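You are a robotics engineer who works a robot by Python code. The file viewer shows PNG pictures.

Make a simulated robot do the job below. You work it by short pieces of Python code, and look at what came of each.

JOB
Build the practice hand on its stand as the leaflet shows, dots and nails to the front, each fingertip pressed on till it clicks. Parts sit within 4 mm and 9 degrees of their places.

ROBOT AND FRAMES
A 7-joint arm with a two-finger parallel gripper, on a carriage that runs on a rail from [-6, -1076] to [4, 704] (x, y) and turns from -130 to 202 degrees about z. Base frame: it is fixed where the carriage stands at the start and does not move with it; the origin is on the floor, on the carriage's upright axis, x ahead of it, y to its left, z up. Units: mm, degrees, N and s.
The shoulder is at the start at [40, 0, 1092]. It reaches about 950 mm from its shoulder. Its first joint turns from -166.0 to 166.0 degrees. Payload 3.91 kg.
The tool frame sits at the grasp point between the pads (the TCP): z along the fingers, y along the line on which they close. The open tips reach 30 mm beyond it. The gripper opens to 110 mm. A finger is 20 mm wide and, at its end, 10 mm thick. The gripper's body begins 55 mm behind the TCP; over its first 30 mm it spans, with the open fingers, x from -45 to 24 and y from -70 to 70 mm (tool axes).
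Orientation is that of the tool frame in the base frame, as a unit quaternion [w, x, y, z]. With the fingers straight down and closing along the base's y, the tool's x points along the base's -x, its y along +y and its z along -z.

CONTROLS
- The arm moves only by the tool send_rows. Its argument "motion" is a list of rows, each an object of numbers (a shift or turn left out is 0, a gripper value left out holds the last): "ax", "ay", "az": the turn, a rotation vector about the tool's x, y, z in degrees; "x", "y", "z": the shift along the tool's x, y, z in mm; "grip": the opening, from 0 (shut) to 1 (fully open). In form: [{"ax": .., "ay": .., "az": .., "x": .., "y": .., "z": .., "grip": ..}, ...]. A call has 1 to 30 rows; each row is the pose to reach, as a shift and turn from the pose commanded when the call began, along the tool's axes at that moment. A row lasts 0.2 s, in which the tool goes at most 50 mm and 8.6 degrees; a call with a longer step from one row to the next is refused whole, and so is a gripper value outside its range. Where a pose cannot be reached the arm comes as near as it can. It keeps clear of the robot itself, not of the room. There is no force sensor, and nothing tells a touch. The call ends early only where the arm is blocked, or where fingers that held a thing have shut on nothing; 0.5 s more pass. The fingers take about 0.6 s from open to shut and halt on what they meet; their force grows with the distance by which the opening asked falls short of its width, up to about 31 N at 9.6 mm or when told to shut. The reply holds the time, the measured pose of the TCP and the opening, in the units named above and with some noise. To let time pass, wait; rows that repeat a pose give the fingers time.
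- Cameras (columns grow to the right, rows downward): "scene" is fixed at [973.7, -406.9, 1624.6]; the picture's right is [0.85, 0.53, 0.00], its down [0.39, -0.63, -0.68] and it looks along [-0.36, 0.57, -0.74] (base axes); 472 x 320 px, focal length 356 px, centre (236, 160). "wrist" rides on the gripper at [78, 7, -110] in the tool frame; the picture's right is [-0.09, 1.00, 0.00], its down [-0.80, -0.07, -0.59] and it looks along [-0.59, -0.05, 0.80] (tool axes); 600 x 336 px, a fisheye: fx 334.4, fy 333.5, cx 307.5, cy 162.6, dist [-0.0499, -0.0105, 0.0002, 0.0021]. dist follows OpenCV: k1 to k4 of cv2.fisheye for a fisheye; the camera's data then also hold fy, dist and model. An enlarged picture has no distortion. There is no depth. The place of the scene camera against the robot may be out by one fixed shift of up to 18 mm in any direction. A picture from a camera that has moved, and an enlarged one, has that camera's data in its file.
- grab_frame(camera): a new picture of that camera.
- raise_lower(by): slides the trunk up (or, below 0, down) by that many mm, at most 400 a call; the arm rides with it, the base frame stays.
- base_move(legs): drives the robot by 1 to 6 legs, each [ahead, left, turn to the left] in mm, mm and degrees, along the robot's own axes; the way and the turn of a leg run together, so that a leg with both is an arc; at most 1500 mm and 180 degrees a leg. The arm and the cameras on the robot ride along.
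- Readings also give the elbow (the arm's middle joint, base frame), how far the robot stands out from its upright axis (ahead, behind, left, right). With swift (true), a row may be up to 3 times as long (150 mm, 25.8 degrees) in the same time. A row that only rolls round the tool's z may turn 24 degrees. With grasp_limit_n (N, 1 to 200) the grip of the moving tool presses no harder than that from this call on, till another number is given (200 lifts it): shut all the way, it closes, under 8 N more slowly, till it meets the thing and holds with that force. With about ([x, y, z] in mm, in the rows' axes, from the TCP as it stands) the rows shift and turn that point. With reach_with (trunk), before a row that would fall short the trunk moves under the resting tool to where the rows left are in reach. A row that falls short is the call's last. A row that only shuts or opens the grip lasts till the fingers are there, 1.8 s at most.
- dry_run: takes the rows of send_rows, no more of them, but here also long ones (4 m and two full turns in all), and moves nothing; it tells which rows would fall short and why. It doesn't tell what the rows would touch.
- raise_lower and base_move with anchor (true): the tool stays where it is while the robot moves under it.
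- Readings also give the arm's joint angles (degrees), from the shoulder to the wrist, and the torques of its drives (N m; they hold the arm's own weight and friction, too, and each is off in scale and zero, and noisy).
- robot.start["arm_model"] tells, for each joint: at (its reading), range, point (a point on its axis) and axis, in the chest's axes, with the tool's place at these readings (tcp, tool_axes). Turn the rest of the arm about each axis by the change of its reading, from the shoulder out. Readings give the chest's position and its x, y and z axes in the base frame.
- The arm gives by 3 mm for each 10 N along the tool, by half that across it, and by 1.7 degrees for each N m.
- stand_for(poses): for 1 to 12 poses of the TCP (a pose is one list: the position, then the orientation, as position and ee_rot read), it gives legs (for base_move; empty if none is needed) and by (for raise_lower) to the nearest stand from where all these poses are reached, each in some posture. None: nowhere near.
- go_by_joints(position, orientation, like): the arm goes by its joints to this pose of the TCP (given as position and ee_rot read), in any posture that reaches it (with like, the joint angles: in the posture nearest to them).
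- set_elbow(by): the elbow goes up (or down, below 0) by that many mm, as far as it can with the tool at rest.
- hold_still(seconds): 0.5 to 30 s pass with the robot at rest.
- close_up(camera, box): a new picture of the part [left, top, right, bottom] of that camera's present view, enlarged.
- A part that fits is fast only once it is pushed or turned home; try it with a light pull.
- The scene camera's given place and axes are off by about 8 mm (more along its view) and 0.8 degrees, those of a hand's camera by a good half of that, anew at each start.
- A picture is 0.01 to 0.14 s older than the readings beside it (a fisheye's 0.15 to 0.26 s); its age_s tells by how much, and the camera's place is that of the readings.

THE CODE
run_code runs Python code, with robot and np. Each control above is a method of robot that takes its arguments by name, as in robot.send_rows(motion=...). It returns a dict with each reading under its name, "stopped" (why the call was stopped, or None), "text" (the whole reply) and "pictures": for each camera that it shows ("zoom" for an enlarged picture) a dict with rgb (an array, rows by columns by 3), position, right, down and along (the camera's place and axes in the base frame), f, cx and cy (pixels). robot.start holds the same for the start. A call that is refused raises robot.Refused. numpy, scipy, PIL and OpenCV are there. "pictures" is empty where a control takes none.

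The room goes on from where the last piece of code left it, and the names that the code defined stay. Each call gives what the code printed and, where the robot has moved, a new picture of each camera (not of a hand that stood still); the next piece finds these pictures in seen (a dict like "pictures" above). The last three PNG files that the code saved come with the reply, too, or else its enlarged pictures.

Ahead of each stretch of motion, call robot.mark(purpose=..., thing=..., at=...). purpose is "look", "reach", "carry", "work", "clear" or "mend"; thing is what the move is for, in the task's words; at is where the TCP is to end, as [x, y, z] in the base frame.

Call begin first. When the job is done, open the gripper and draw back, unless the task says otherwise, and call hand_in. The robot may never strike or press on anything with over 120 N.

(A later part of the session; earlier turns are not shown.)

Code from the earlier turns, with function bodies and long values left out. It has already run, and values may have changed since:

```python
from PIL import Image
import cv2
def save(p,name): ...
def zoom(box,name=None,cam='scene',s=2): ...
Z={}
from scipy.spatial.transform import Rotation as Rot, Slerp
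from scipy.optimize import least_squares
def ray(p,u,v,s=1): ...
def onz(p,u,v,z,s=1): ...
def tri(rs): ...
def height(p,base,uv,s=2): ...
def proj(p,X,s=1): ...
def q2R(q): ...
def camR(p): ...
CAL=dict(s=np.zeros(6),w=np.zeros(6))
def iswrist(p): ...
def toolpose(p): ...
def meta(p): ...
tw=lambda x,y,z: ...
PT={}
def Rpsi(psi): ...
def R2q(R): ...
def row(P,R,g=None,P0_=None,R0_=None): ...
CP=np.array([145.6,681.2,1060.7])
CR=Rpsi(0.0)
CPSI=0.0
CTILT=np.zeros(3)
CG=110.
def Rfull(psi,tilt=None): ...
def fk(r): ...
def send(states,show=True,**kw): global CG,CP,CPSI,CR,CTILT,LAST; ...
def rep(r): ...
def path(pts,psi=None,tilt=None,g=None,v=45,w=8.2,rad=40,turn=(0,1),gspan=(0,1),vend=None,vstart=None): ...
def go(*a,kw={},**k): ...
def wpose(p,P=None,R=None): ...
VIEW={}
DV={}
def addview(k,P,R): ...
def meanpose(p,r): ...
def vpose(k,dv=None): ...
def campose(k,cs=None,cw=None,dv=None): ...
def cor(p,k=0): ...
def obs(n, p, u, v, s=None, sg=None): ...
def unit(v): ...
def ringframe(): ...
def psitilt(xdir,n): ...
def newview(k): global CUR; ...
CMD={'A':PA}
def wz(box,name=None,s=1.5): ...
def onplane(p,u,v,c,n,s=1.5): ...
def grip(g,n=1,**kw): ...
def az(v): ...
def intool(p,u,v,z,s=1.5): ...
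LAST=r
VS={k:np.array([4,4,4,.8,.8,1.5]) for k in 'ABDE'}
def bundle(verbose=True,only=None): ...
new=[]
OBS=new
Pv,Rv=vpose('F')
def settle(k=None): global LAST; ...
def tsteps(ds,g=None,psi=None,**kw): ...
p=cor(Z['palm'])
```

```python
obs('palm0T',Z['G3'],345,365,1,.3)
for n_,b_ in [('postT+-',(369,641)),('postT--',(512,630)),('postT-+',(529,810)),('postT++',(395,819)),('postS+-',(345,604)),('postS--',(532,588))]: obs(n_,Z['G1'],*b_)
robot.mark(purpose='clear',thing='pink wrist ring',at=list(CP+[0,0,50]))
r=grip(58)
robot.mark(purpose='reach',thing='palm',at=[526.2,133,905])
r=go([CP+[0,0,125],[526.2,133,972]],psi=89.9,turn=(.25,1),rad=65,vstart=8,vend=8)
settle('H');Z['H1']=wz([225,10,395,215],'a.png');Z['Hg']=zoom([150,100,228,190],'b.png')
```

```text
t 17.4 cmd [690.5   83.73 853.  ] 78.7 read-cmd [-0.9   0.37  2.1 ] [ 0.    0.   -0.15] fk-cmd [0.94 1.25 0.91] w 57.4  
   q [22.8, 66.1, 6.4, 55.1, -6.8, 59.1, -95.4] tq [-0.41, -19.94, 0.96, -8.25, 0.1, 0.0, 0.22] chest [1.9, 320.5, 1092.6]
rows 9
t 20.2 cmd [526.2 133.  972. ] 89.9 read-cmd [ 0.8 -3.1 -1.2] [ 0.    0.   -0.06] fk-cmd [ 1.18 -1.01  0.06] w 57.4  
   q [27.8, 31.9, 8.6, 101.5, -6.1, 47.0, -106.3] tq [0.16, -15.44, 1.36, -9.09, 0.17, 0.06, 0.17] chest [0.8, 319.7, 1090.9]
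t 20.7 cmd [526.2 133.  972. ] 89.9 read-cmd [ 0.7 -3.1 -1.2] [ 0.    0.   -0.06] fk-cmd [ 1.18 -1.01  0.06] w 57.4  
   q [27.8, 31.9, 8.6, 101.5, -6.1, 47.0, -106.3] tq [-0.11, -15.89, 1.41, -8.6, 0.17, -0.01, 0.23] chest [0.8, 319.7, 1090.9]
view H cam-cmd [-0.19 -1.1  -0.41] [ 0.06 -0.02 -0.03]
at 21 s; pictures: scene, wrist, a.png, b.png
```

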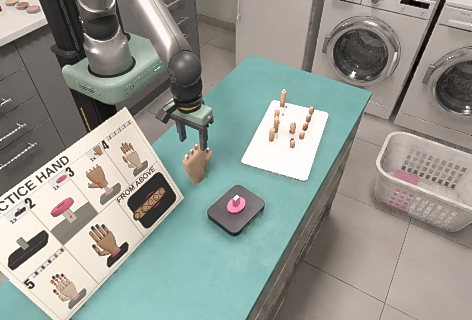

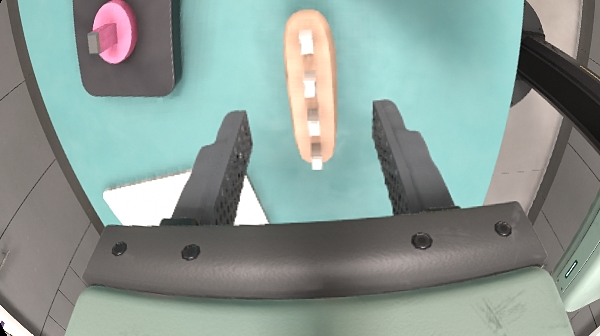

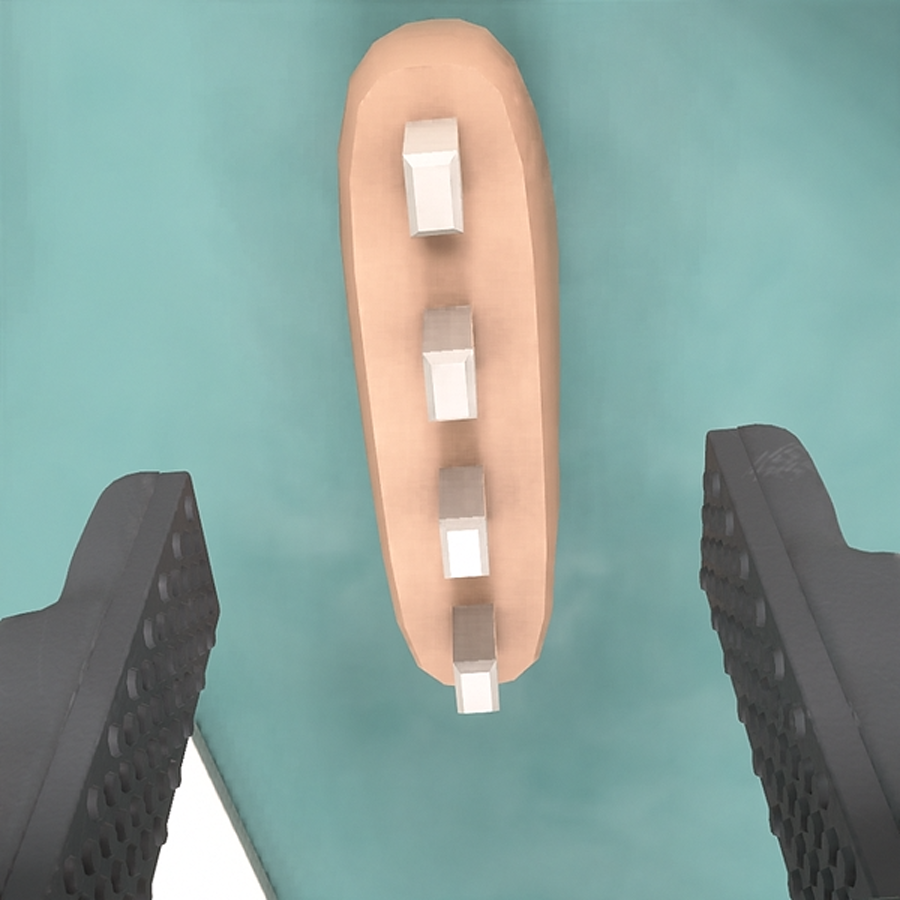

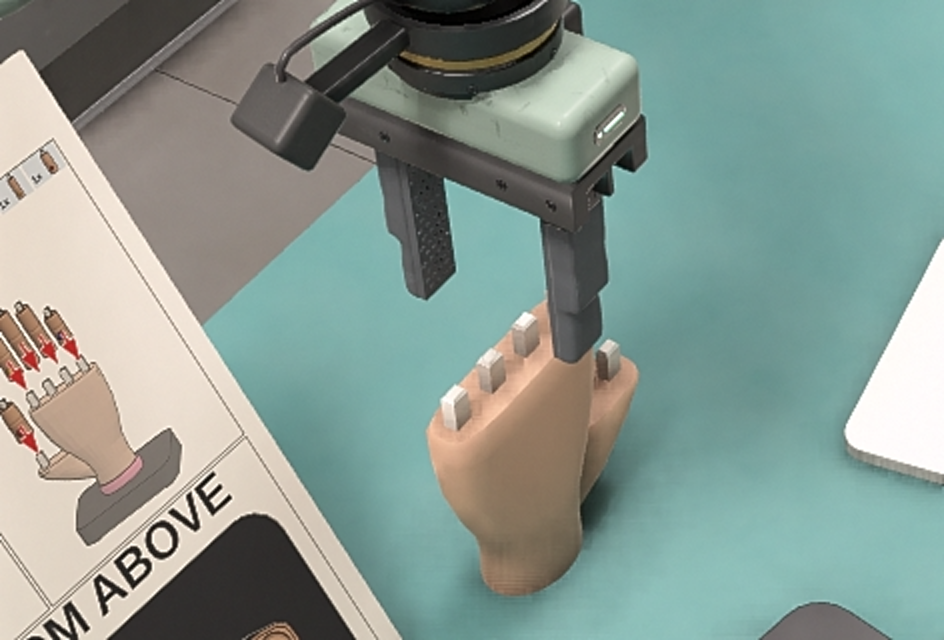

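```python
def crop(p,box,name,s=4):
    im=p['rgb'][box[1]:box[3],box[0]:box[2]];Image.fromarray(cv2.resize(im,None,fx=s,fy=s,interpolation=cv2.INTER_CUBIC)).save(name)
    q=dict(p);q['rgb']=im;q['cx']=p['cx']-box[0];q['cy']=p['cy']-box[1];return q
Z['palmc']=crop(Z['palm'],[100,25,300,185],'a.png',5)
Z['H2']=wz([75,5,145,75],'b.png');Z['H3']=wz([270,20,350,105],'c.png')
```

```text
at 21 s; pictures: a.png, b.png, c.png
```

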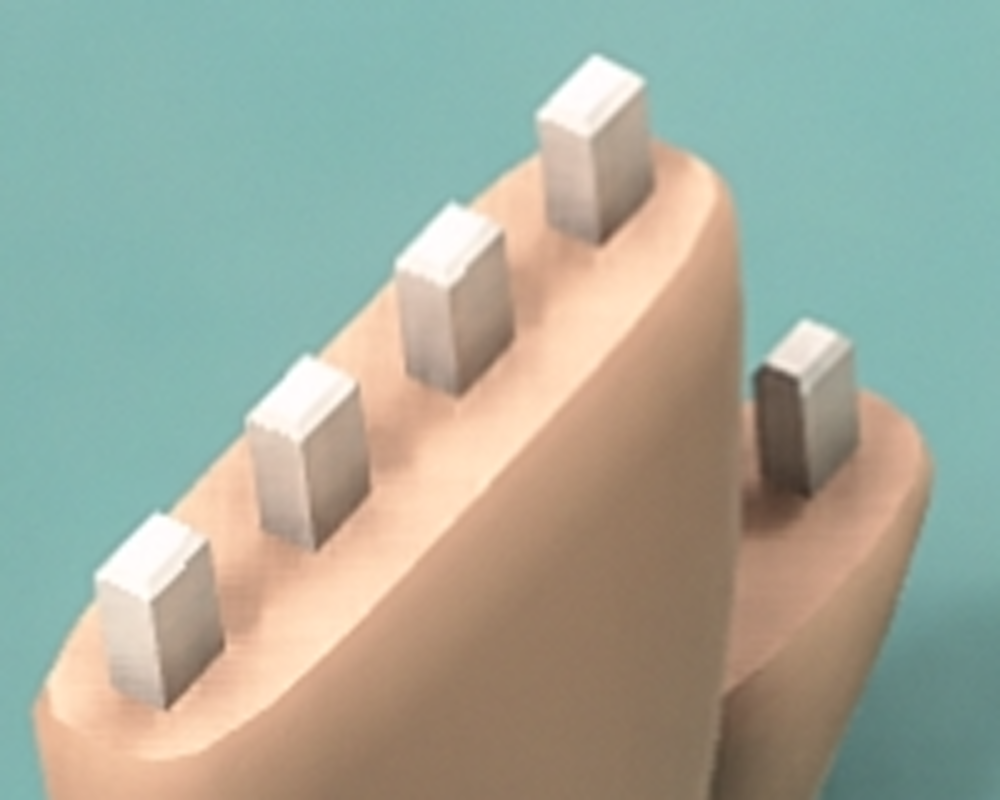

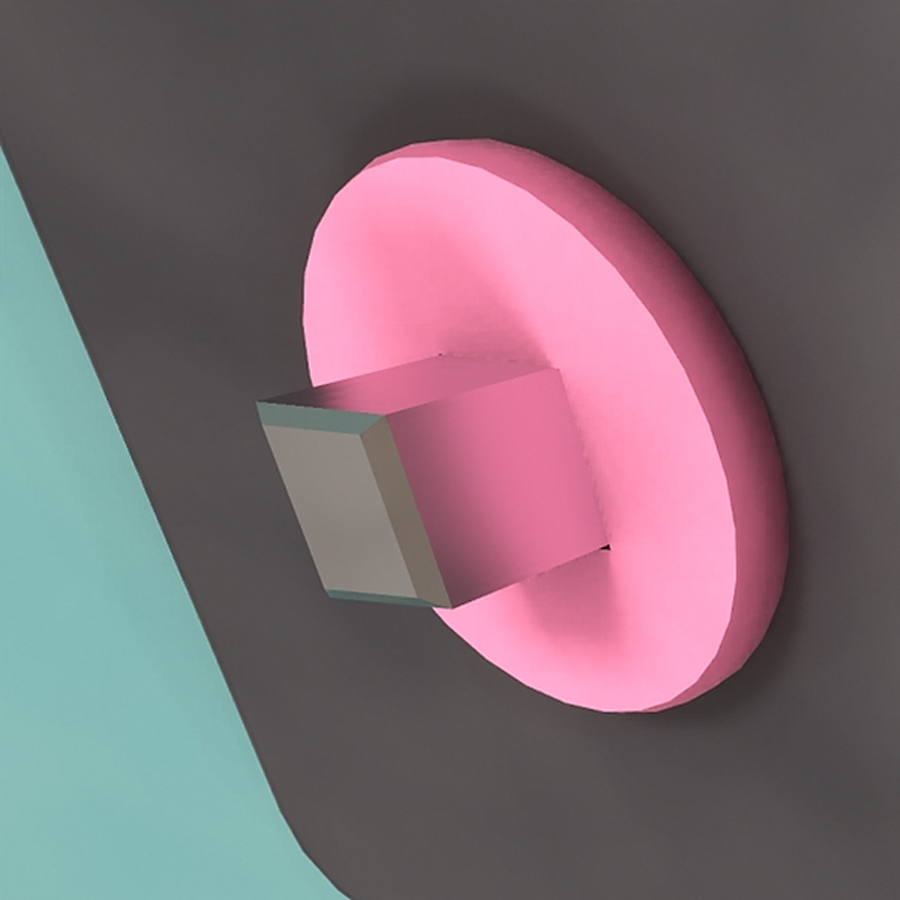

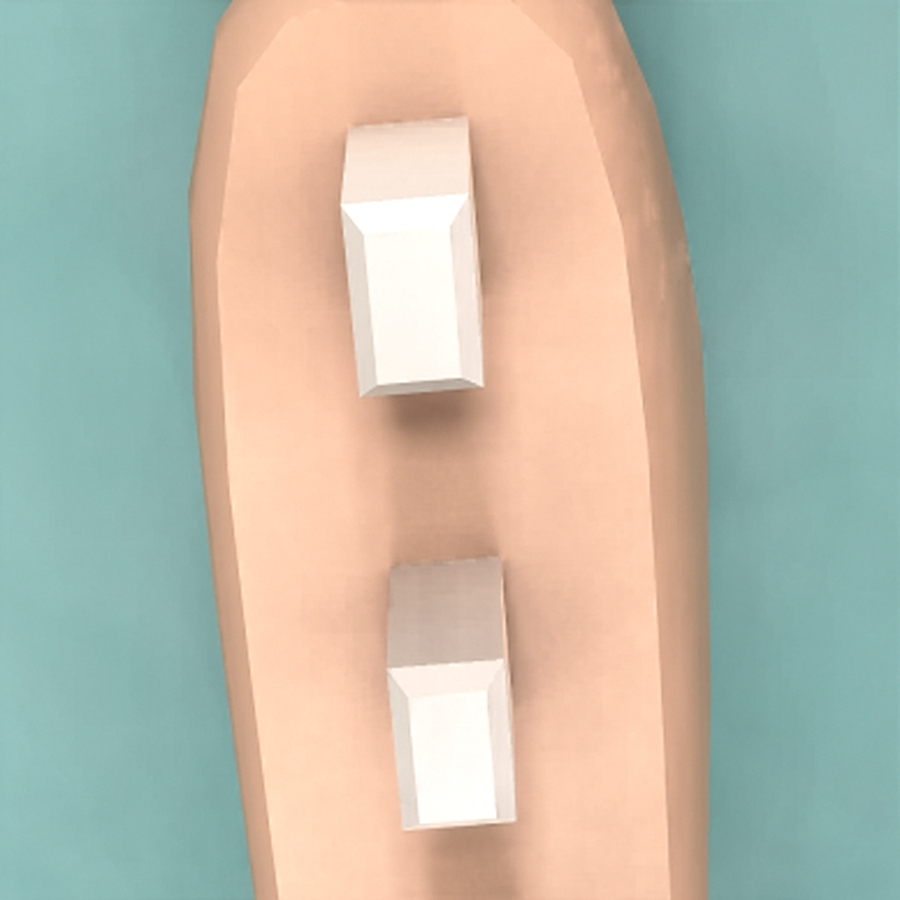

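```python
for n_,a_,k,b_ in [('palm4B',(165,708),'H3',(349,126)),('palm3B',(314,549),'H3',(391,565)),('palm2B',(458,396),'H1',(439,468)),('palm1B',(599,243),'H1',(454,607)),
   ('palm4S',(152,600),'H3',(341,205)),('palm3S',(302,442),'H3',(387,668)),('palm2S',(448,289),'H1',(440,520)),('palm1S',(590,138),'H1',(452,661))]: obs(n_,Z['palmc'],*a_,5);obs(n_,Z[k],*b_)
obs('palm0B',Z['palmc'],808,497,5);obs('palm0S',Z['palmc'],803,390,5);obs('palm0B',Z['G3'],201,227,1);obs('palm0S',Z['G3'],316,334,1)
for n_,b_ in [('postT+-',(266,424)),('postT--',(360,434)),('postT-+',(416,597)),('postT++',(325,589)),('postS+-',(256,402)),('postS--',(386,416))]: obs(n_,Z['H2'],*b_)
obs(('H',(10,28.7,30)),Z['Hg'],425,299,sg=.6);obs(('H',(-10,28.7,30)),Z['Hg'],456,270,sg=.6)
bundle(only=['post','palm'])
Pv,Rv=vpose('H')
zs_=np.mean([PT['palm%dS'%i][2] for i in range(1,5)]);p=cor(Z['H3'])
print('shoulder',[onz(p,*uv,zs_,1.5) for uv in [(341,205),(468,194),(484,386),(360,397)]])
print('top',[onz(p,*uv,zs_+1.7,1.5) for uv in [(364,233),(450,226),(462,378),(377,385)]])
pk=np.array([onz(cor(Z['H1']),*uv,zs_+1.7,1.5) for uv in [(434,198),(451,391),(465,554),(477,692)]]);print(pk,az(pk[3]-pk[0]),Rv.T@(pk.mean(0)-Pv))
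# wrist base outline
for z in (798,799,800,801):
    q=np.array([onz(cor(Z['palm']),*uv,z,2) for uv in [(310,585),(330,604),(360,612),(400,607),(440,586),(470,550)]]+[onz(cor(Z['G2']),*uv,z,1.5) for uv in [(365,190),(300,215),(240,260),(180,325),(130,400),(110,480)]])
    s_=least_squares(lambda x:(np.hypot((q[:,0]-pk[:,0].mean())/x[1],(q[:,1]-x[0])/x[2])-1)*22,[133,19,26]);print(z,s_.x,s_.fun)
```

```text
scene [7.45 7.6  5.14 0.57 0.73 0.91] +- [2.47 2.57 2.01 0.14 0.14 0.07]
wrist [-1.24 -2.1   4.97 -0.07 -0.18 -0.14] +- [0.44 0.6  0.36 0.21 0.14 0.09] chi2 77.9
 view A [-2.72 -0.64 -0.56  0.08  0.04  0.07] true-cmd [-1.34 -2.53 -0.13]
 view B [-0.23  0.09 -2.73  0.33  0.35 -0.05] true-cmd [-1.62 -1.14 -2.46]
 view D [-0.4   1.1   0.18  0.24  0.14  0.04] true-cmd [-1.28 -0.4  -0.05]
 view E [-0.19  2.49  1.93  0.16  0.02  0.45] true-cmd [0.34 2.41 1.68]
 view F [-0.47  0.08 -0.22  0.    0.02  0.  ] true-cmd [ 0.07  0.2  -0.36]
 view As [-0.38 -0.11  0.06  0.    0.01  0.02] true-cmd [ 0.99 -2.    0.5 ]
 view Bs [ 0.24 -0.33 -0.2  -0.   -0.01 -0.  ] true-cmd [-1.15 -1.56  0.07]
 view Ds [-0.13  0.67  0.37  0.01  0.    0.01] true-cmd [-1.01 -0.83  0.14]
 view G [ 0.34 -0.32 -0.26 -0.01 -0.   -0.  ] true-cmd [-0.26  0.19  1.16]
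 view H [ 0.28 -0.03  0.42 -0.03 -0.07 -0.01] true-cmd [ 0.53 -2.13 -0.39]
fixed [0.5, 0.19, 0.36, 0.12, 1.22, 1.07, 0.37, 0.41, 0.49, 0.71, 0.43, 1.0, 0.9, 0.88, 0.47, 0.32]
palm0B [528.14 193.05 848.91] [0.25, 0.08]
palm0S [527.69 193.99 862.97] [0.08, 0.03]
palm0T [525.81 197.42 865.11] [0.48, 0.13, 0.14, 0.03, 0.24]
palm1B [529.   162.49 910.46] [0.07, 0.02]
palm1S [529.33 162.37 924.41] [0.03, 0.01]
palm2B [529.17 139.36 910.39] [0.03, 0.01]
palm2S [529.02 140.   923.78] [0.12, 0.04]
palm3B [529.09 116.55 910.28] [0.04, 0.01]
palm3S [529.12 116.8  924.01] [0.05, 0.01]
palm4B [529.02  93.67 910.1 ] [0.01, 0.0]
palm4S [529.08  93.86 923.98] [0.11, 0.04]
post++ [698.01  92.03 820.24] [0.03, 0.01]
post+- [694.9   74.28 821.89] [0.06, 0.05, 0.06]
post-- [683.21  76.79 820.46] [0.1, 0.04, 0.06, 0.05]
postS++ [698.34  92.02 860.38] [0.14, 0.05]
postS+- [694.82  74.3  860.7 ] [0.44, 0.08, 0.09, 0.05]
postS-- [683.13  76.58 860.29] [0.19, 0.06, 0.02, 0.08]
postT++ [696.53  90.82 862.7 ] [0.06, 0.04, 0.05, 0.08, 0.03, 0.06]
postT+- [693.65  76.08 862.51] [0.15, 0.04, 0.12, 0.11]
postT-+ [687.63  92.42 862.91] [0.08, 0.02, 0.05, 0.04, 0.09, 0.03]
postT-- [684.84  77.7  862.62] [0.33, 0.09, 0.06, 0.04]
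shoulder [array([529.06,  93.81, 924.05]), array([523.07,  93.84, 924.05]), array([523.02, 102.84, 924.05]), array([529.08, 102.84, 924.05])]
top [array([528.03,  94.71, 925.75]), array([524.  ,  94.75, 925.75]), array([524.02, 101.82, 925.75]), array([528.12, 101.79, 925.75])]
[[525.97  98.23 925.75]
 [526.01 121.26 925.75]
 [526.1  144.3  925.75]
 [526.17 167.1  925.75]] 89.8385534426445 [-1.85  0.74 45.87]
798 [132.29  19.46  25.77] [ 0.17 -0.18 -0.32 -0.08  0.11 -0.19  0.12  0.36 -0.01 -0.32  0.21  0.1 ]
799 [131.35  20.17  25.48] [-0.29 -0.22 -0.23 -0.12 -0.1  -0.27  0.13  0.55  0.21 -0.17  0.26  0.21]
800 [130.46  20.9   25.24] [-0.71 -0.26 -0.15 -0.17 -0.3  -0.36  0.16  0.73  0.41 -0.04  0.3   0.3 ]
801 [129.58  21.63  25.03] [-1.08 -0.29 -0.09 -0.22 -0.5  -0.44  0.21  0.9   0.59  0.08  0.33  0.37]
at 21 s; pictures: none, as the robot has not moved
```

```python
tgt=CP+CR@np.array([-1.85,0.74,62])
robot.mark(purpose='reach',thing='palm',at=list(tgt))
st=path([tgt],g=44,v=30,vstart=10,vend=3);st.append(st[-1][:3]+(38,));st.append(st[-1][:3]+(0,))
r=send(st)
newview('I');Z['I1']=wz([245,60,385,225],'a.png');Z['Ig']=zoom([165,133,243,186],'b.png')
```

```text
t 22.5 cmd [525.46 134.85 910.  ] 89.9 read-cmd [-0.26 -3.15 -0.5 ] [ 0.    0.   -0.06] fk-cmd [-0.43 -2.4   0.3 ] w 30.4  
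   q [27.2, 37.8, 7.8, 103.2, -7.5, 39.7, -105.1] tq [0.0, -16.43, 1.24, -7.5, 0.16, 0.02, 0.24] chest [0.8, 319.7, 1090.9]
view I cam-cmd [-0.28 -3.23  0.13] [ 0.02  0.05 -0.11]
at 23 s; pictures: scene, wrist, a.png, b.png
```

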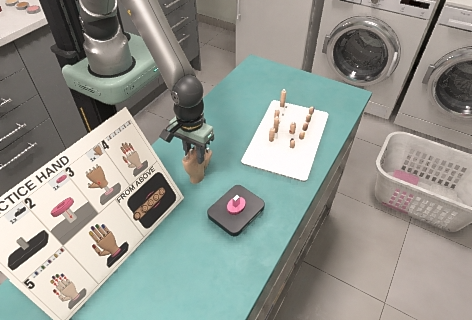

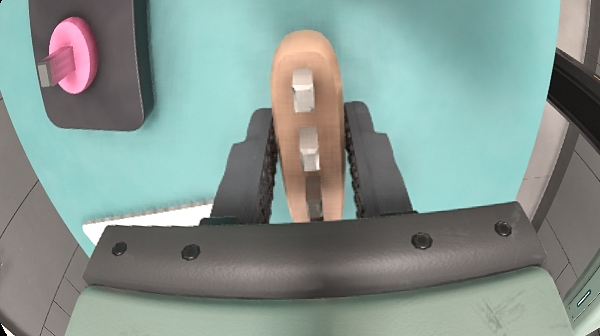

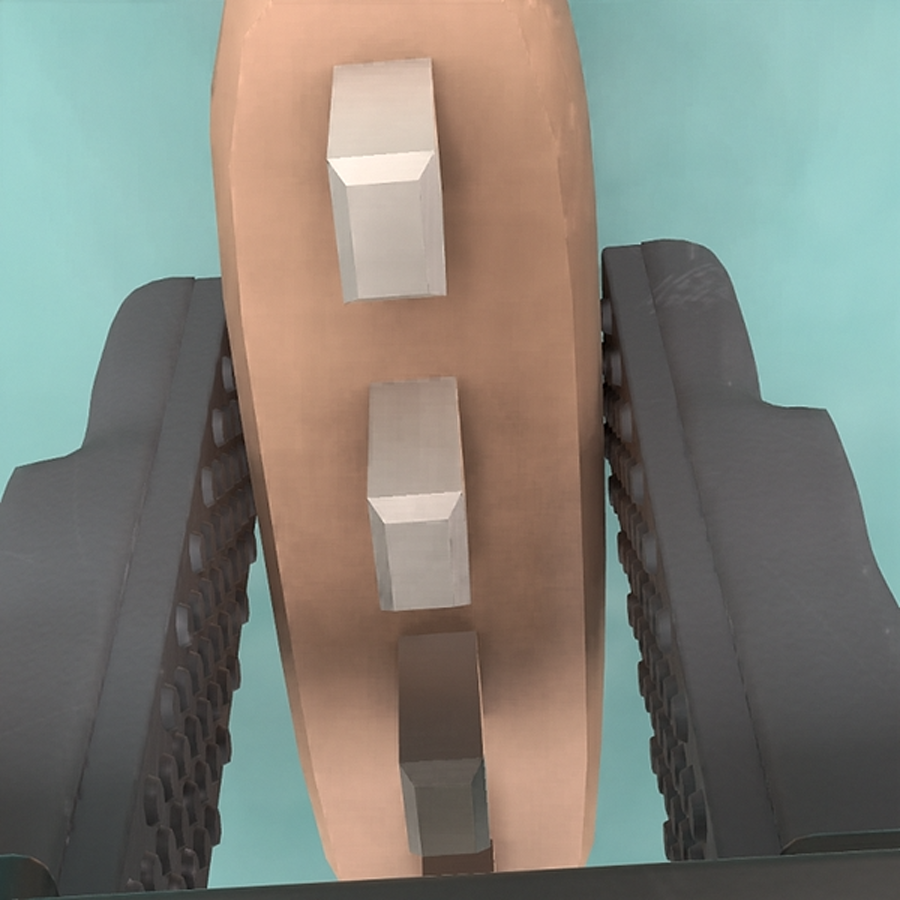

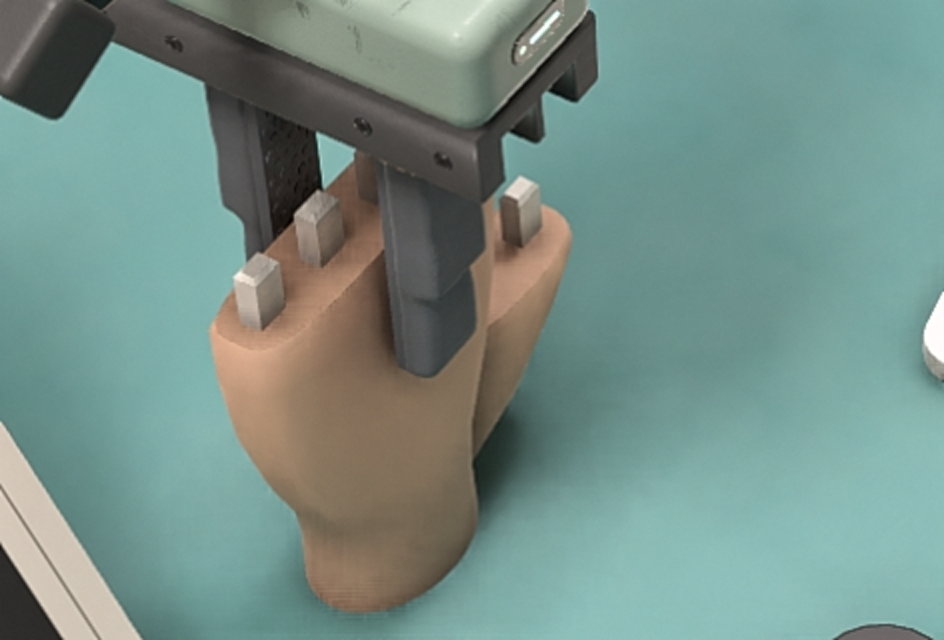

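```python
post=np.mean([PT[k] for k in PT if k[:5]=='postT'],0);print(post)
PSA=79.0;PSB=PSA-180
tgt=np.r_[post[:2]+[0,0.5],post[2]+112.5+6]
robot.mark(purpose='carry',thing='palm',at=[post[0],post[1],945])
st=path([CP+[0,0,90],tgt+[0,0,20],tgt],psi=PSB,turn=(.1,.93),rad=[50,20],vstart=8,vend=3)
print(len(st),robot.dry_run(motion=[row(P,Rfull(p_,t_),g) for P,p_,t_,g in st])['text'])
r=send(st)
settle('J');Z['J1']=wz([245,60,385,225],'a.png');Z['Jg']=zoom([195,140,275,220],'b.png');Z['J2']=wz([255,0,355,60],'c.png')
```

```text
[690.66  84.25 862.69]
27 would fall short: row 25, 26, 27 (row 25: joint 7 at its end (1 is at the shoulder); short by 3.0 mm and 81.0 degrees; another posture of the arm reaches the last pose; with reach_with the robot looks for a place from which the rows are in reach)
t 28.3 cmd [690.66  84.75 981.19] -101.0 read-cmd [ 0.44 -3.35  1.51] [ 0.16 -0.02  0.13] fk-cmd [ 0.57 -1.54  1.53] w 30.4  
   q [6.8, 59.8, -31.8, 52.5, 28.3, 73.9, 68.2] tq [-0.41, -23.25, -5.37, -9.55, 0.05, 0.06, 0.16] chest [1.0, 319.7, 1091.3]
t 28.8 cmd [690.66  84.75 981.19] -101.0 read-cmd [ 0.14 -3.35  1.71] [0.09 0.07 0.13] fk-cmd [ 0.04 -1.61  0.98] w 30.4  
   q [6.8, 59.8, -31.8, 52.6, 28.3, 73.9, 68.1] tq [-0.18, -22.34, -4.63, -10.36, 0.15, 0.02, 0.2] chest [0.9, 319.7, 1091.3]
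view J cam-cmd [-0.11 -2.56  0.22] [-0.01 -0.01  0.15]
at 29 s; pictures: scene, wrist, a.png, b.png, c.png
```

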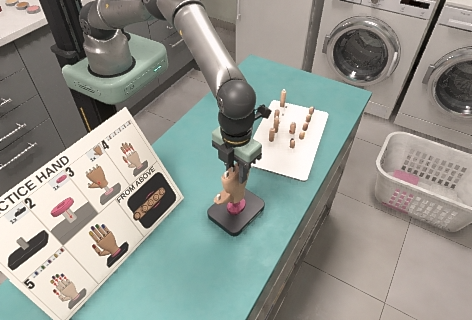

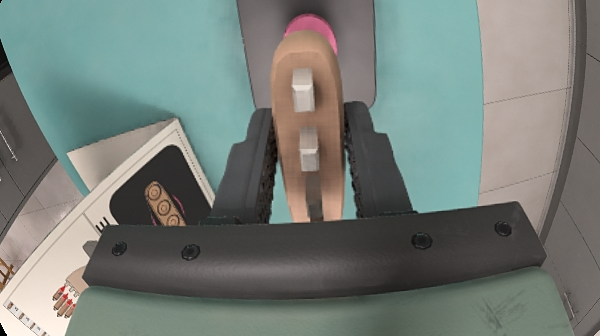

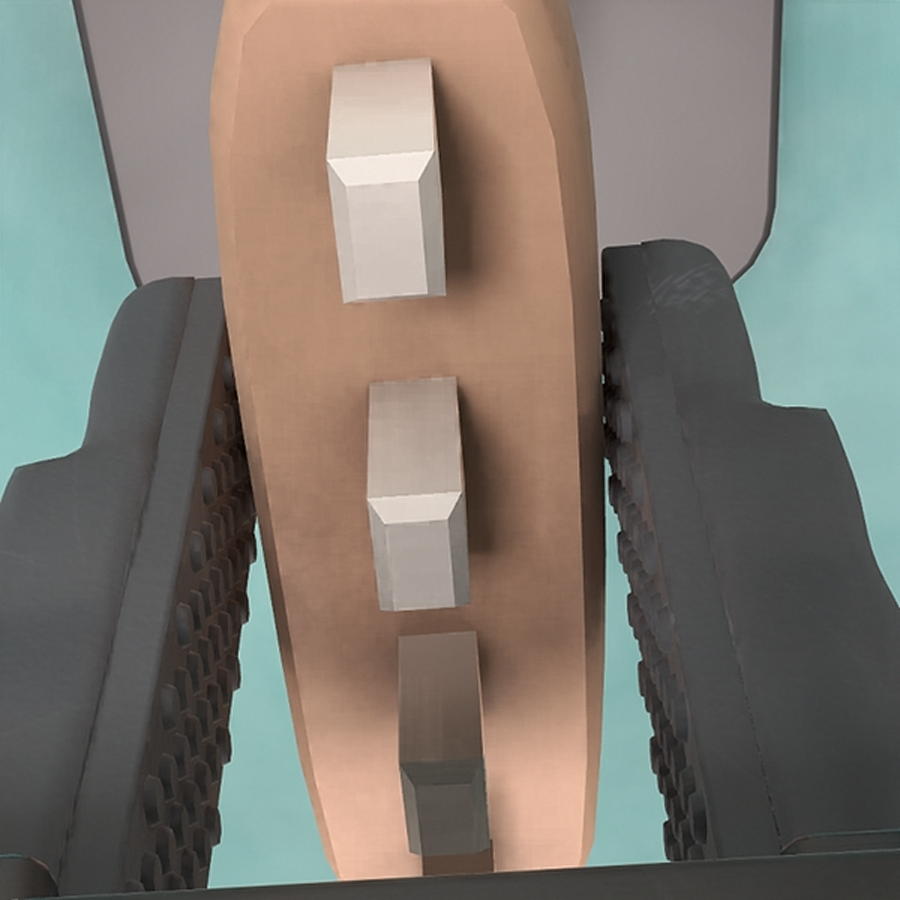

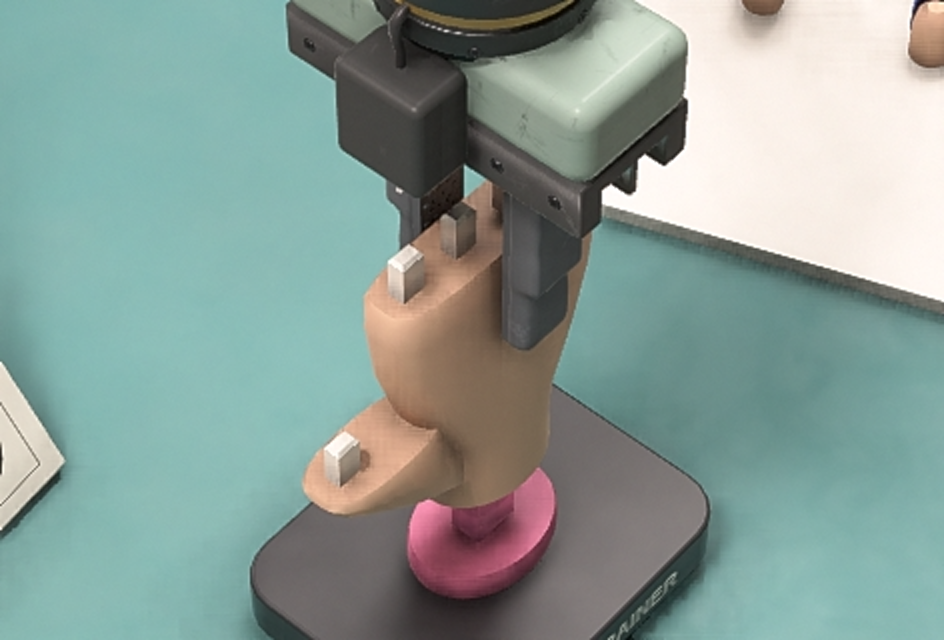

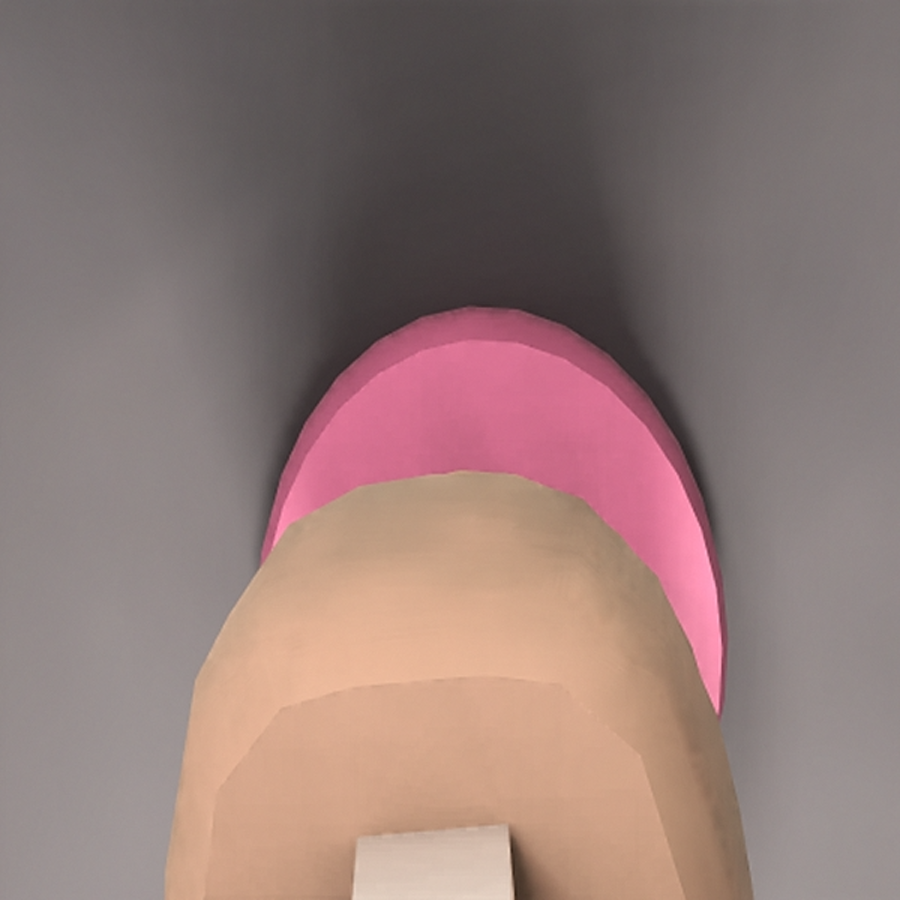

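```python
Z['Jg1']=zoom([208,178,262,218],'a.png');Z['Jg2']=zoom([205,158,259,198],'b.png');print(LAST['elbow'])
```

```text
[382.7, 258.9, 1256.0]
at 29 s; pictures: a.png, b.png
```

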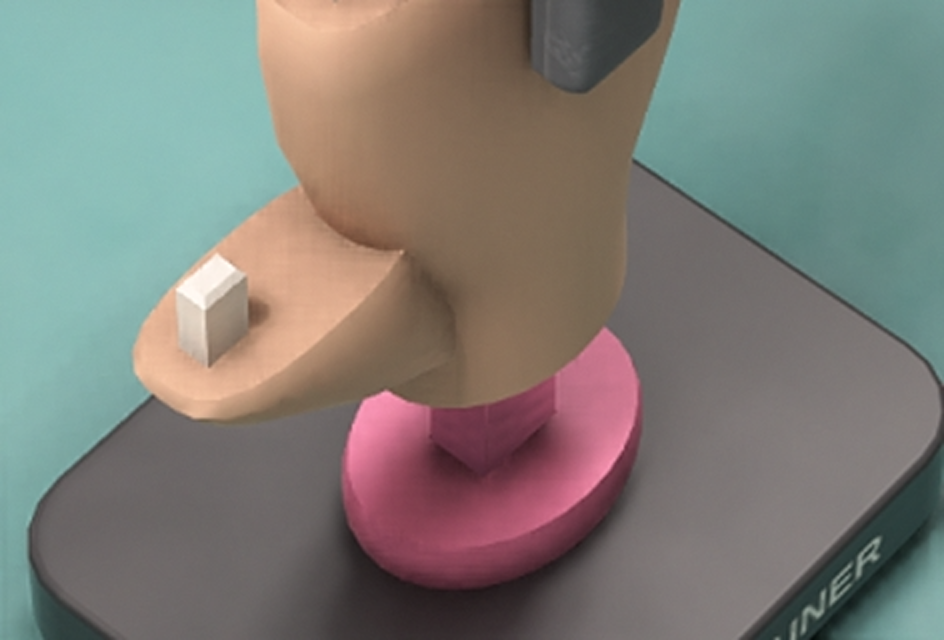

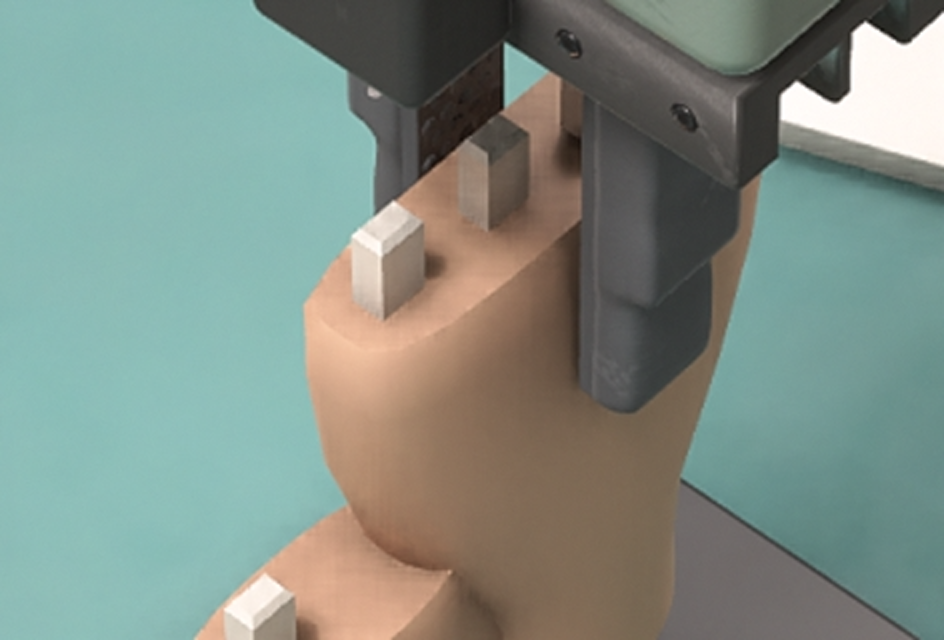

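```python
def Rz(a): return Rot.from_euler('z',a,degrees=True).as_matrix()
def rv(v): return Rot.from_rotvec(np.radians(v)).as_matrix()
def dcam(p,u,v,s):
    q=dict(meta(p));q['right'],q['down'],q['along']=np.eye(3);return ray(q,u,v,s)[1]
print('post yaw',az(PT['postT++']+PT['postT-+']-PT['postT+-']-PT['postT--'])-90,az(PT['postT++']-PT['postT-+']+PT['postT+-']-PT['postT--']))
YS=-10.7
B_,S_=112.5,126.25
sp=[('Jg2',(385,320),(3,-39,B_)),('Jg2',(383,254),(3,-39,S_)),('Jg2',(489,230),(3,-16,B_)),('Jg2',(488,162),(3,-16,S_)),('Jg1',(209,366),(3,-69.5,B_-61)),('Jg1',(204,309),(3,-69.5,S_-61))]
se=[(390,391),(420,403),(460,407),(500,402),(540,383),(575,358),(603,327),(620,292)]
wp=[((333,66),(-3,39,B_)),((431,58),(3,39,B_)),((327,159),(-3,39,S_)),((434,150),(3,39,S_)),((446,295),(3,30,S_)),((343,303),(-3,30,S_)),((370,383),(-3,16,B_)),((456,377),(3,16,B_)),((367,498),(-3,16,S_)),((462,491),(3,16,S_)),((399,635),(-3,-7,B_)),((476,631),(3,-7,B_)),((399,764),(-3,-7,S_)),((482,758),(3,-7,S_))]
wr=[(275,530),(300,468),(335,413),(380,372),(435,347),(485,340),(540,348),(600,382),(660,450),(700,530),(718,610)]
def perp(X,o,d): return (X-o)-d*np.dot(X-o,d)
def res(x):
    c=x[:3];R=rv(x[3:6])@Rz(YS);os_,Rs=campose(None);ow,Rw=campose('J',dv=x[6:12]);out=[]
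    for k,uv,X in sp: out+=list(perp(c+R@X,os_,Rs@dcam(Z[k],*uv,2))/.3)
    for uv,X in wp: out+=list(perp(c+R@X,ow,Rw@dcam(Z['J1'],*uv,1.5))/.12)
    for uv in se:
        o,d=R.T@(os_-c),R.T@Rs@dcam(Z['Jg1'],*uv,2);q=o-d*o[2]/d[2];out.append((np.hypot(q[0]/19.35,q[1]/25.85)-1)*22/.4)
    for uv in wr:
        d=Rw@dcam(Z['J2'],*uv,1.5);q=Rz(-YS)@(ow+d*(832.3-ow[2])/d[2]-post);out.append((np.hypot(q[0]/21.2,q[1]/27.8)-1)*24/.3)
    return np.r_[out,x[6:12]/[.6,.6,.5,.12,.12,.12]]
s_=least_squares(res,np.r_[post+[0,0,6],np.zeros(9)]);x=s_.x;sd=np.sqrt(np.diag(np.linalg.inv(s_.jac.T@s_.jac)))
print('bottom-post',x[:3]-post,'tilt',x[3:6],'view',x[6:],'\nsd',sd,'\n',s_.fun)
print('post corner now',onz(cor(Z['Jg1']),485,476,832.3,2),PT['postS+-'])
DV['J']=x[6:]
print([Rz(-YS)@(onz(cor(Z['J1']),*uv,819.5,1.5)-post) for uv in [(73,0),(128,255),(782,0),(774,205)]])
```

```text
post yaw -10.925018242235979 -10.318702528632103
bottom-post [-0.31  0.84  6.7 ] tilt [ 0.35  0.55 -0.25] view [ 0.67  3.25 -0.24  0.    0.02  0.02] 
sd [0.2  0.27 0.29 0.12 0.11 0.13 0.18 0.21 0.35 0.09 0.07 0.11] 
 [-1.26  0.92  1.23 -0.12 -0.55 -0.34 -0.56  1.02  1.01  1.03 -0.92 -1.19 -0.66 -2.39 -1.16  0.69 -2.7  -1.98  0.23 -0.38  0.1  -0.54 -0.05  0.07
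  0.04  0.8  -0.33  0.21  0.71 -0.31  0.09  0.92 -0.48  0.66  0.74 -0.49 -0.38 -1.2   0.74 -0.56 -0.86  0.57  0.36  0.48 -0.39 -0.09  0.58 -0.37
 -0.71 -2.19  1.85 -0.61 -1.5   1.28  0.44  1.19 -1.19  0.83  0.91 -1.    1.79  1.48  1.39  1.91  0.23 -0.58 -1.1  -1.86 -0.02 -0.53 -0.35 -0.38
 -0.59 -0.45  0.01 -0.24 -0.66 -0.22 -0.1   1.11  5.42 -0.48  0.03  0.16  0.19]
post corner now [694.62  74.79 832.3 ] [694.82  74.3  860.7 ]
[array([-54.47,  -6.26, -43.19]), array([-54.01, -49.88, -43.19]), array([ 54.86, -15.88, -43.19]), array([ 54.87, -50.18, -43.19])]
at 29 s; pictures: none, as the robot has not moved
```

```python
t=np.array([-0.3,-0.5,0]);b=CP+[-0.8,0,0]
robot.mark(purpose='work',thing='palm',at=list(b-[0,0,40]))
r=send([(b-[0,0,z],CPSI+0.2,t,0) for z in (2.5,5.5,8,11,16,23,30,35,38,40)])
settle('K');Z['K1']=wz([245,60,385,225],'a.png');Z['Kg']=zoom([195,160,275,230],'b.png')
```

```text
t 31.0 cmd [689.86  84.75 941.19] -100.8 read-cmd [-1.16 -2.35  4.61] [-0.14  0.13 -0.07] fk-cmd [ 1.79 -0.81  4.26] w 30.4  
   q [6.5, 61.7, -31.0, 54.9, 28.8, 69.3, 67.5] tq [-0.13, -17.59, -3.21, -6.43, 0.24, -0.47, 0.21] chest [0.6, 320.1, 1092.1]
t 31.5 cmd [689.86  84.75 941.19] -100.8 read-cmd [-1.16 -2.35  4.61] [-0.14  0.13 -0.07] fk-cmd [ 2.04 -0.84  5.43] w 30.4  
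   q [6.5, 61.6, -31.0, 54.9, 28.8, 69.3, 67.5] tq [-0.32, -18.08, -3.49, -6.66, 0.23, -0.35, 0.2] chest [0.5, 320.1, 1091.9]
view K cam-cmd [ 0.07 -3.47  4.52] [-0.18  0.15 -0.04]
at 32 s; pictures: scene, wrist, a.png, b.png
```

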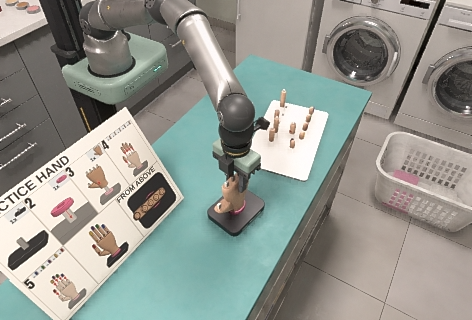

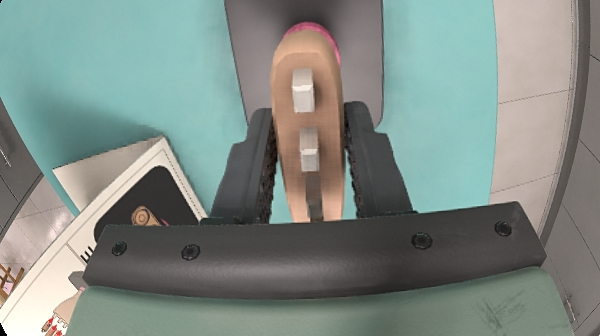

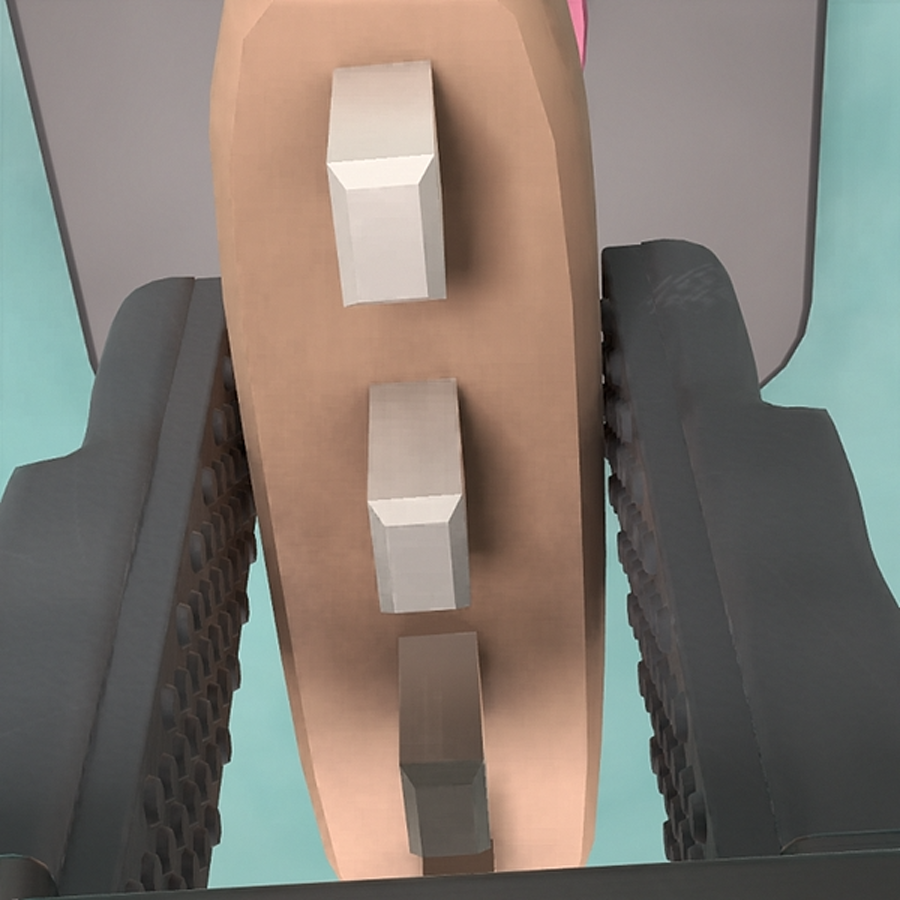

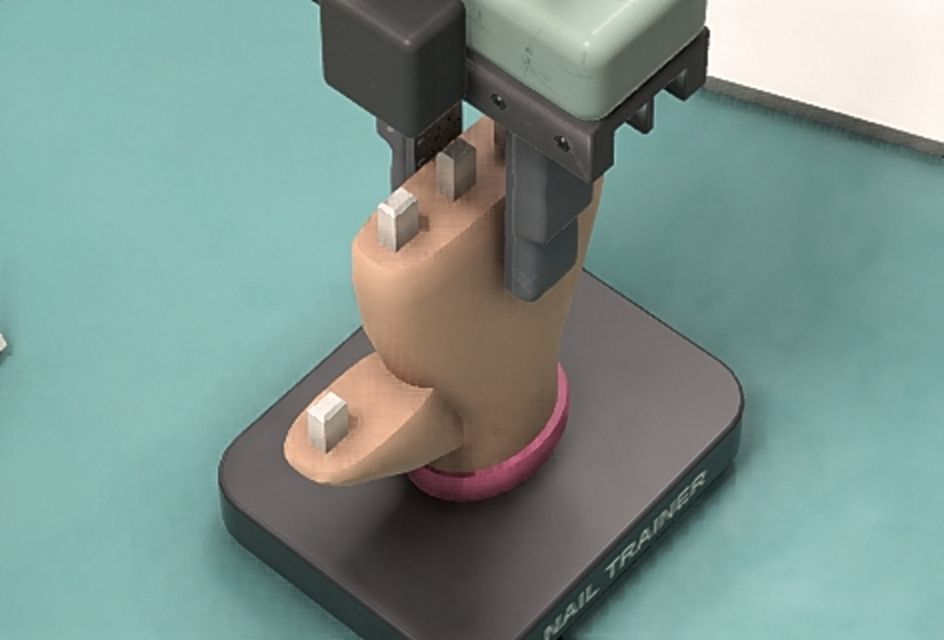

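```python
def pegxy(u,v=0): return post[:2]+(Rz(YS)@[v,u,0])[:2]
print(height(cor(Z['Kg']),np.r_[pegxy(-39,3),0],(396,251)),pegxy(-39,3))
r=send([(CP-[0,0,z],CPSI,CTILT,0) for z in (3,6)])
Z['Kg2']=zoom([195,160,275,230],'b.png')
```

```text
[686.59  45.52 945.49] [686.37  45.38]
t 32.2 cmd [689.86  84.75 935.19] -100.8 read-cmd [-0.96 -2.25 10.61] [-0.3   0.15 -0.  ] fk-cmd [ 2.37 -1.23  9.44] w 30.4  
   q [6.6, 62.0, -31.0, 54.4, 28.7, 69.6, 67.7] tq [-0.23, -12.53, -0.99, -3.78, 0.69, -1.05, 0.27] chest [0.3, 320.1, 1092.4]
at 32 s; pictures: scene, wrist, b.png
```

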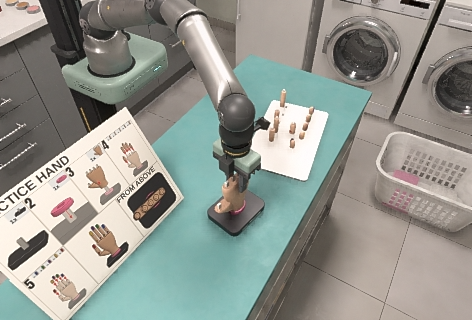

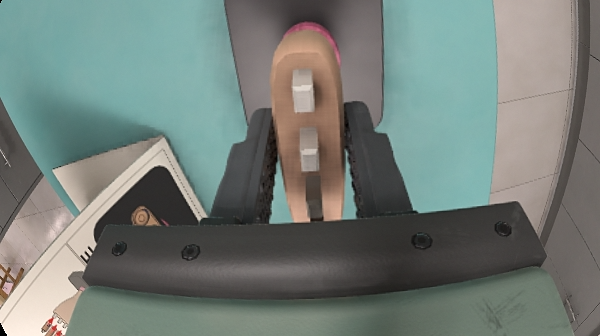

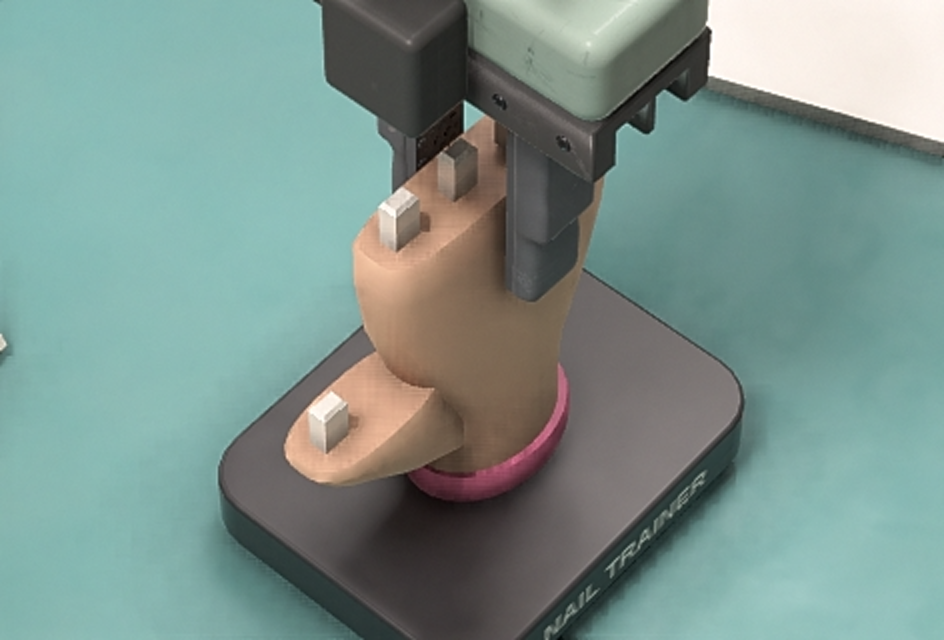

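```python
def rows_of(states):
    rows=[row(P,Rfull(psi,t),g) for P,psi,t,g in states];prev=np.zeros(3)
    for r_ in rows:
        a=np.array([r_['ax'],r_['ay'],r_['az']]);n_=np.linalg.norm(a)
        if n_>1:
            b=a*(1-360/n_)
            if np.linalg.norm(b-prev)<np.linalg.norm(a-prev): a=b
        r_['ax'],r_['ay'],r_['az']=map(float,a);prev=a
    return rows
def run(st,**kw):
    while st:
        t_=robot.dry_run(motion=rows_of(st[:30]))['text']
        if 'every row' not in t_: raise RuntimeError(t_)
        r=send(st[:30],**kw);st=st[30:]
        if r['stopped']: raise RuntimeError(r['stopped'])
    return r
print({k:PT[k] for k in ['fb','fg','fp','fr','tb','ty','tr','tg','tp','traypeg2']})
fy=PT['fg']+(PT['fg']-PT['traypeg2'])/2;fy=height(cor(Z['tray2']),fy,(250,332));print(fy,az(PT['tp']-PT['ty'])-90)
robot.mark(purpose='clear',thing='palm',at=list(CP+[0,0,70]))
r=send([(CP+[0,0,10],CPSI,CTILT,0),(CP+[0,0,10],CPSI,CTILT,44)])
robot.mark(purpose='reach',thing='finger with the yellow dot',at=list(fy+[0,0,-10]))
tgt=fy+[0,0,38]
r=run(path([CP+[0,0,85],[tgt[0]+8,tgt[1]-60,1000],tgt+[0,0,25],tgt],psi=-80.8,tilt=[0,0,0],g=38,turn=(.2,.9),gspan=(.4,.9),rad=[35,60,20],vstart=8,vend=5))
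settle('L');Z['L1']=wz([260,50,360,150],'a.png');Z['Lg']=zoom([205,160,270,222],'b.png');Z['Lg2']=zoom([240,105,318,158],'c.png')
```

```text
{'fb': array([613.48, 490.5 , 847.83]), 'fg': array([639.51, 429.03, 869.33]), 'fp': array([599.65, 563.2 , 878.8 ]), 'fr': array([690.97, 451.9 , 852.82]), 'tb': array([718.84, 390.91, 831.74]), 'ty': array([728.3 , 443.43, 832.3 ]), 'tr': array([720.99, 488.86, 832.36]), 'tg': array([713.38, 534.01, 832.59]), 'tp': array([706.01, 579.08, 832.82]), 'traypeg2': array([625.07, 519.51, 815.61])}
[647.19 383.98 861.21] 9.331537687421886
t 32.8 cmd [689.86  84.75 945.19] -100.8 read-cmd [ 2.04 -2.85  0.51] [ 0.17 -0.06  0.09] fk-cmd [ 2.25 -0.17  0.94] w 43.7  
   q [6.6, 61.6, -30.8, 54.9, 28.9, 69.3, 67.5] tq [-0.65, -22.37, -4.38, -9.08, 0.33, -0.14, 0.18] chest [2.0, 319.5, 1092.1]
t 35.7 cmd [647.19 383.98 899.21] -80.8 read-cmd [-0.69 -1.18  1.09] [-0.26  0.22 -0.44] fk-cmd [0.23 0.68 0.21] w 37.8  
   q [-22.3, 52.1, -25.9, 81.7, 25.7, 52.3, 70.3] tq [0.18, -19.27, -4.37, -8.76, 0.26, 0.07, 0.18] chest [1.8, 319.5, 1092.4]
t 36.2 cmd [647.19 383.98 899.21] -80.8 read-cmd [-0.59 -1.18  0.99] [-0.26  0.22 -0.44] fk-cmd [-0.14  0.56  0.75] w 37.8  
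   q [-22.3, 52.0, -25.9, 81.8, 25.7, 52.3, 70.3] tq [0.12, -19.86, -4.31, -8.3, 0.21, 0.1, 0.21] chest [2.0, 319.5, 1092.3]
view L cam-cmd [-0.86  0.27 -0.59] [-0.1   0.19 -0.49]
at 36 s; pictures: scene, wrist, a.png, b.png, c.png
```

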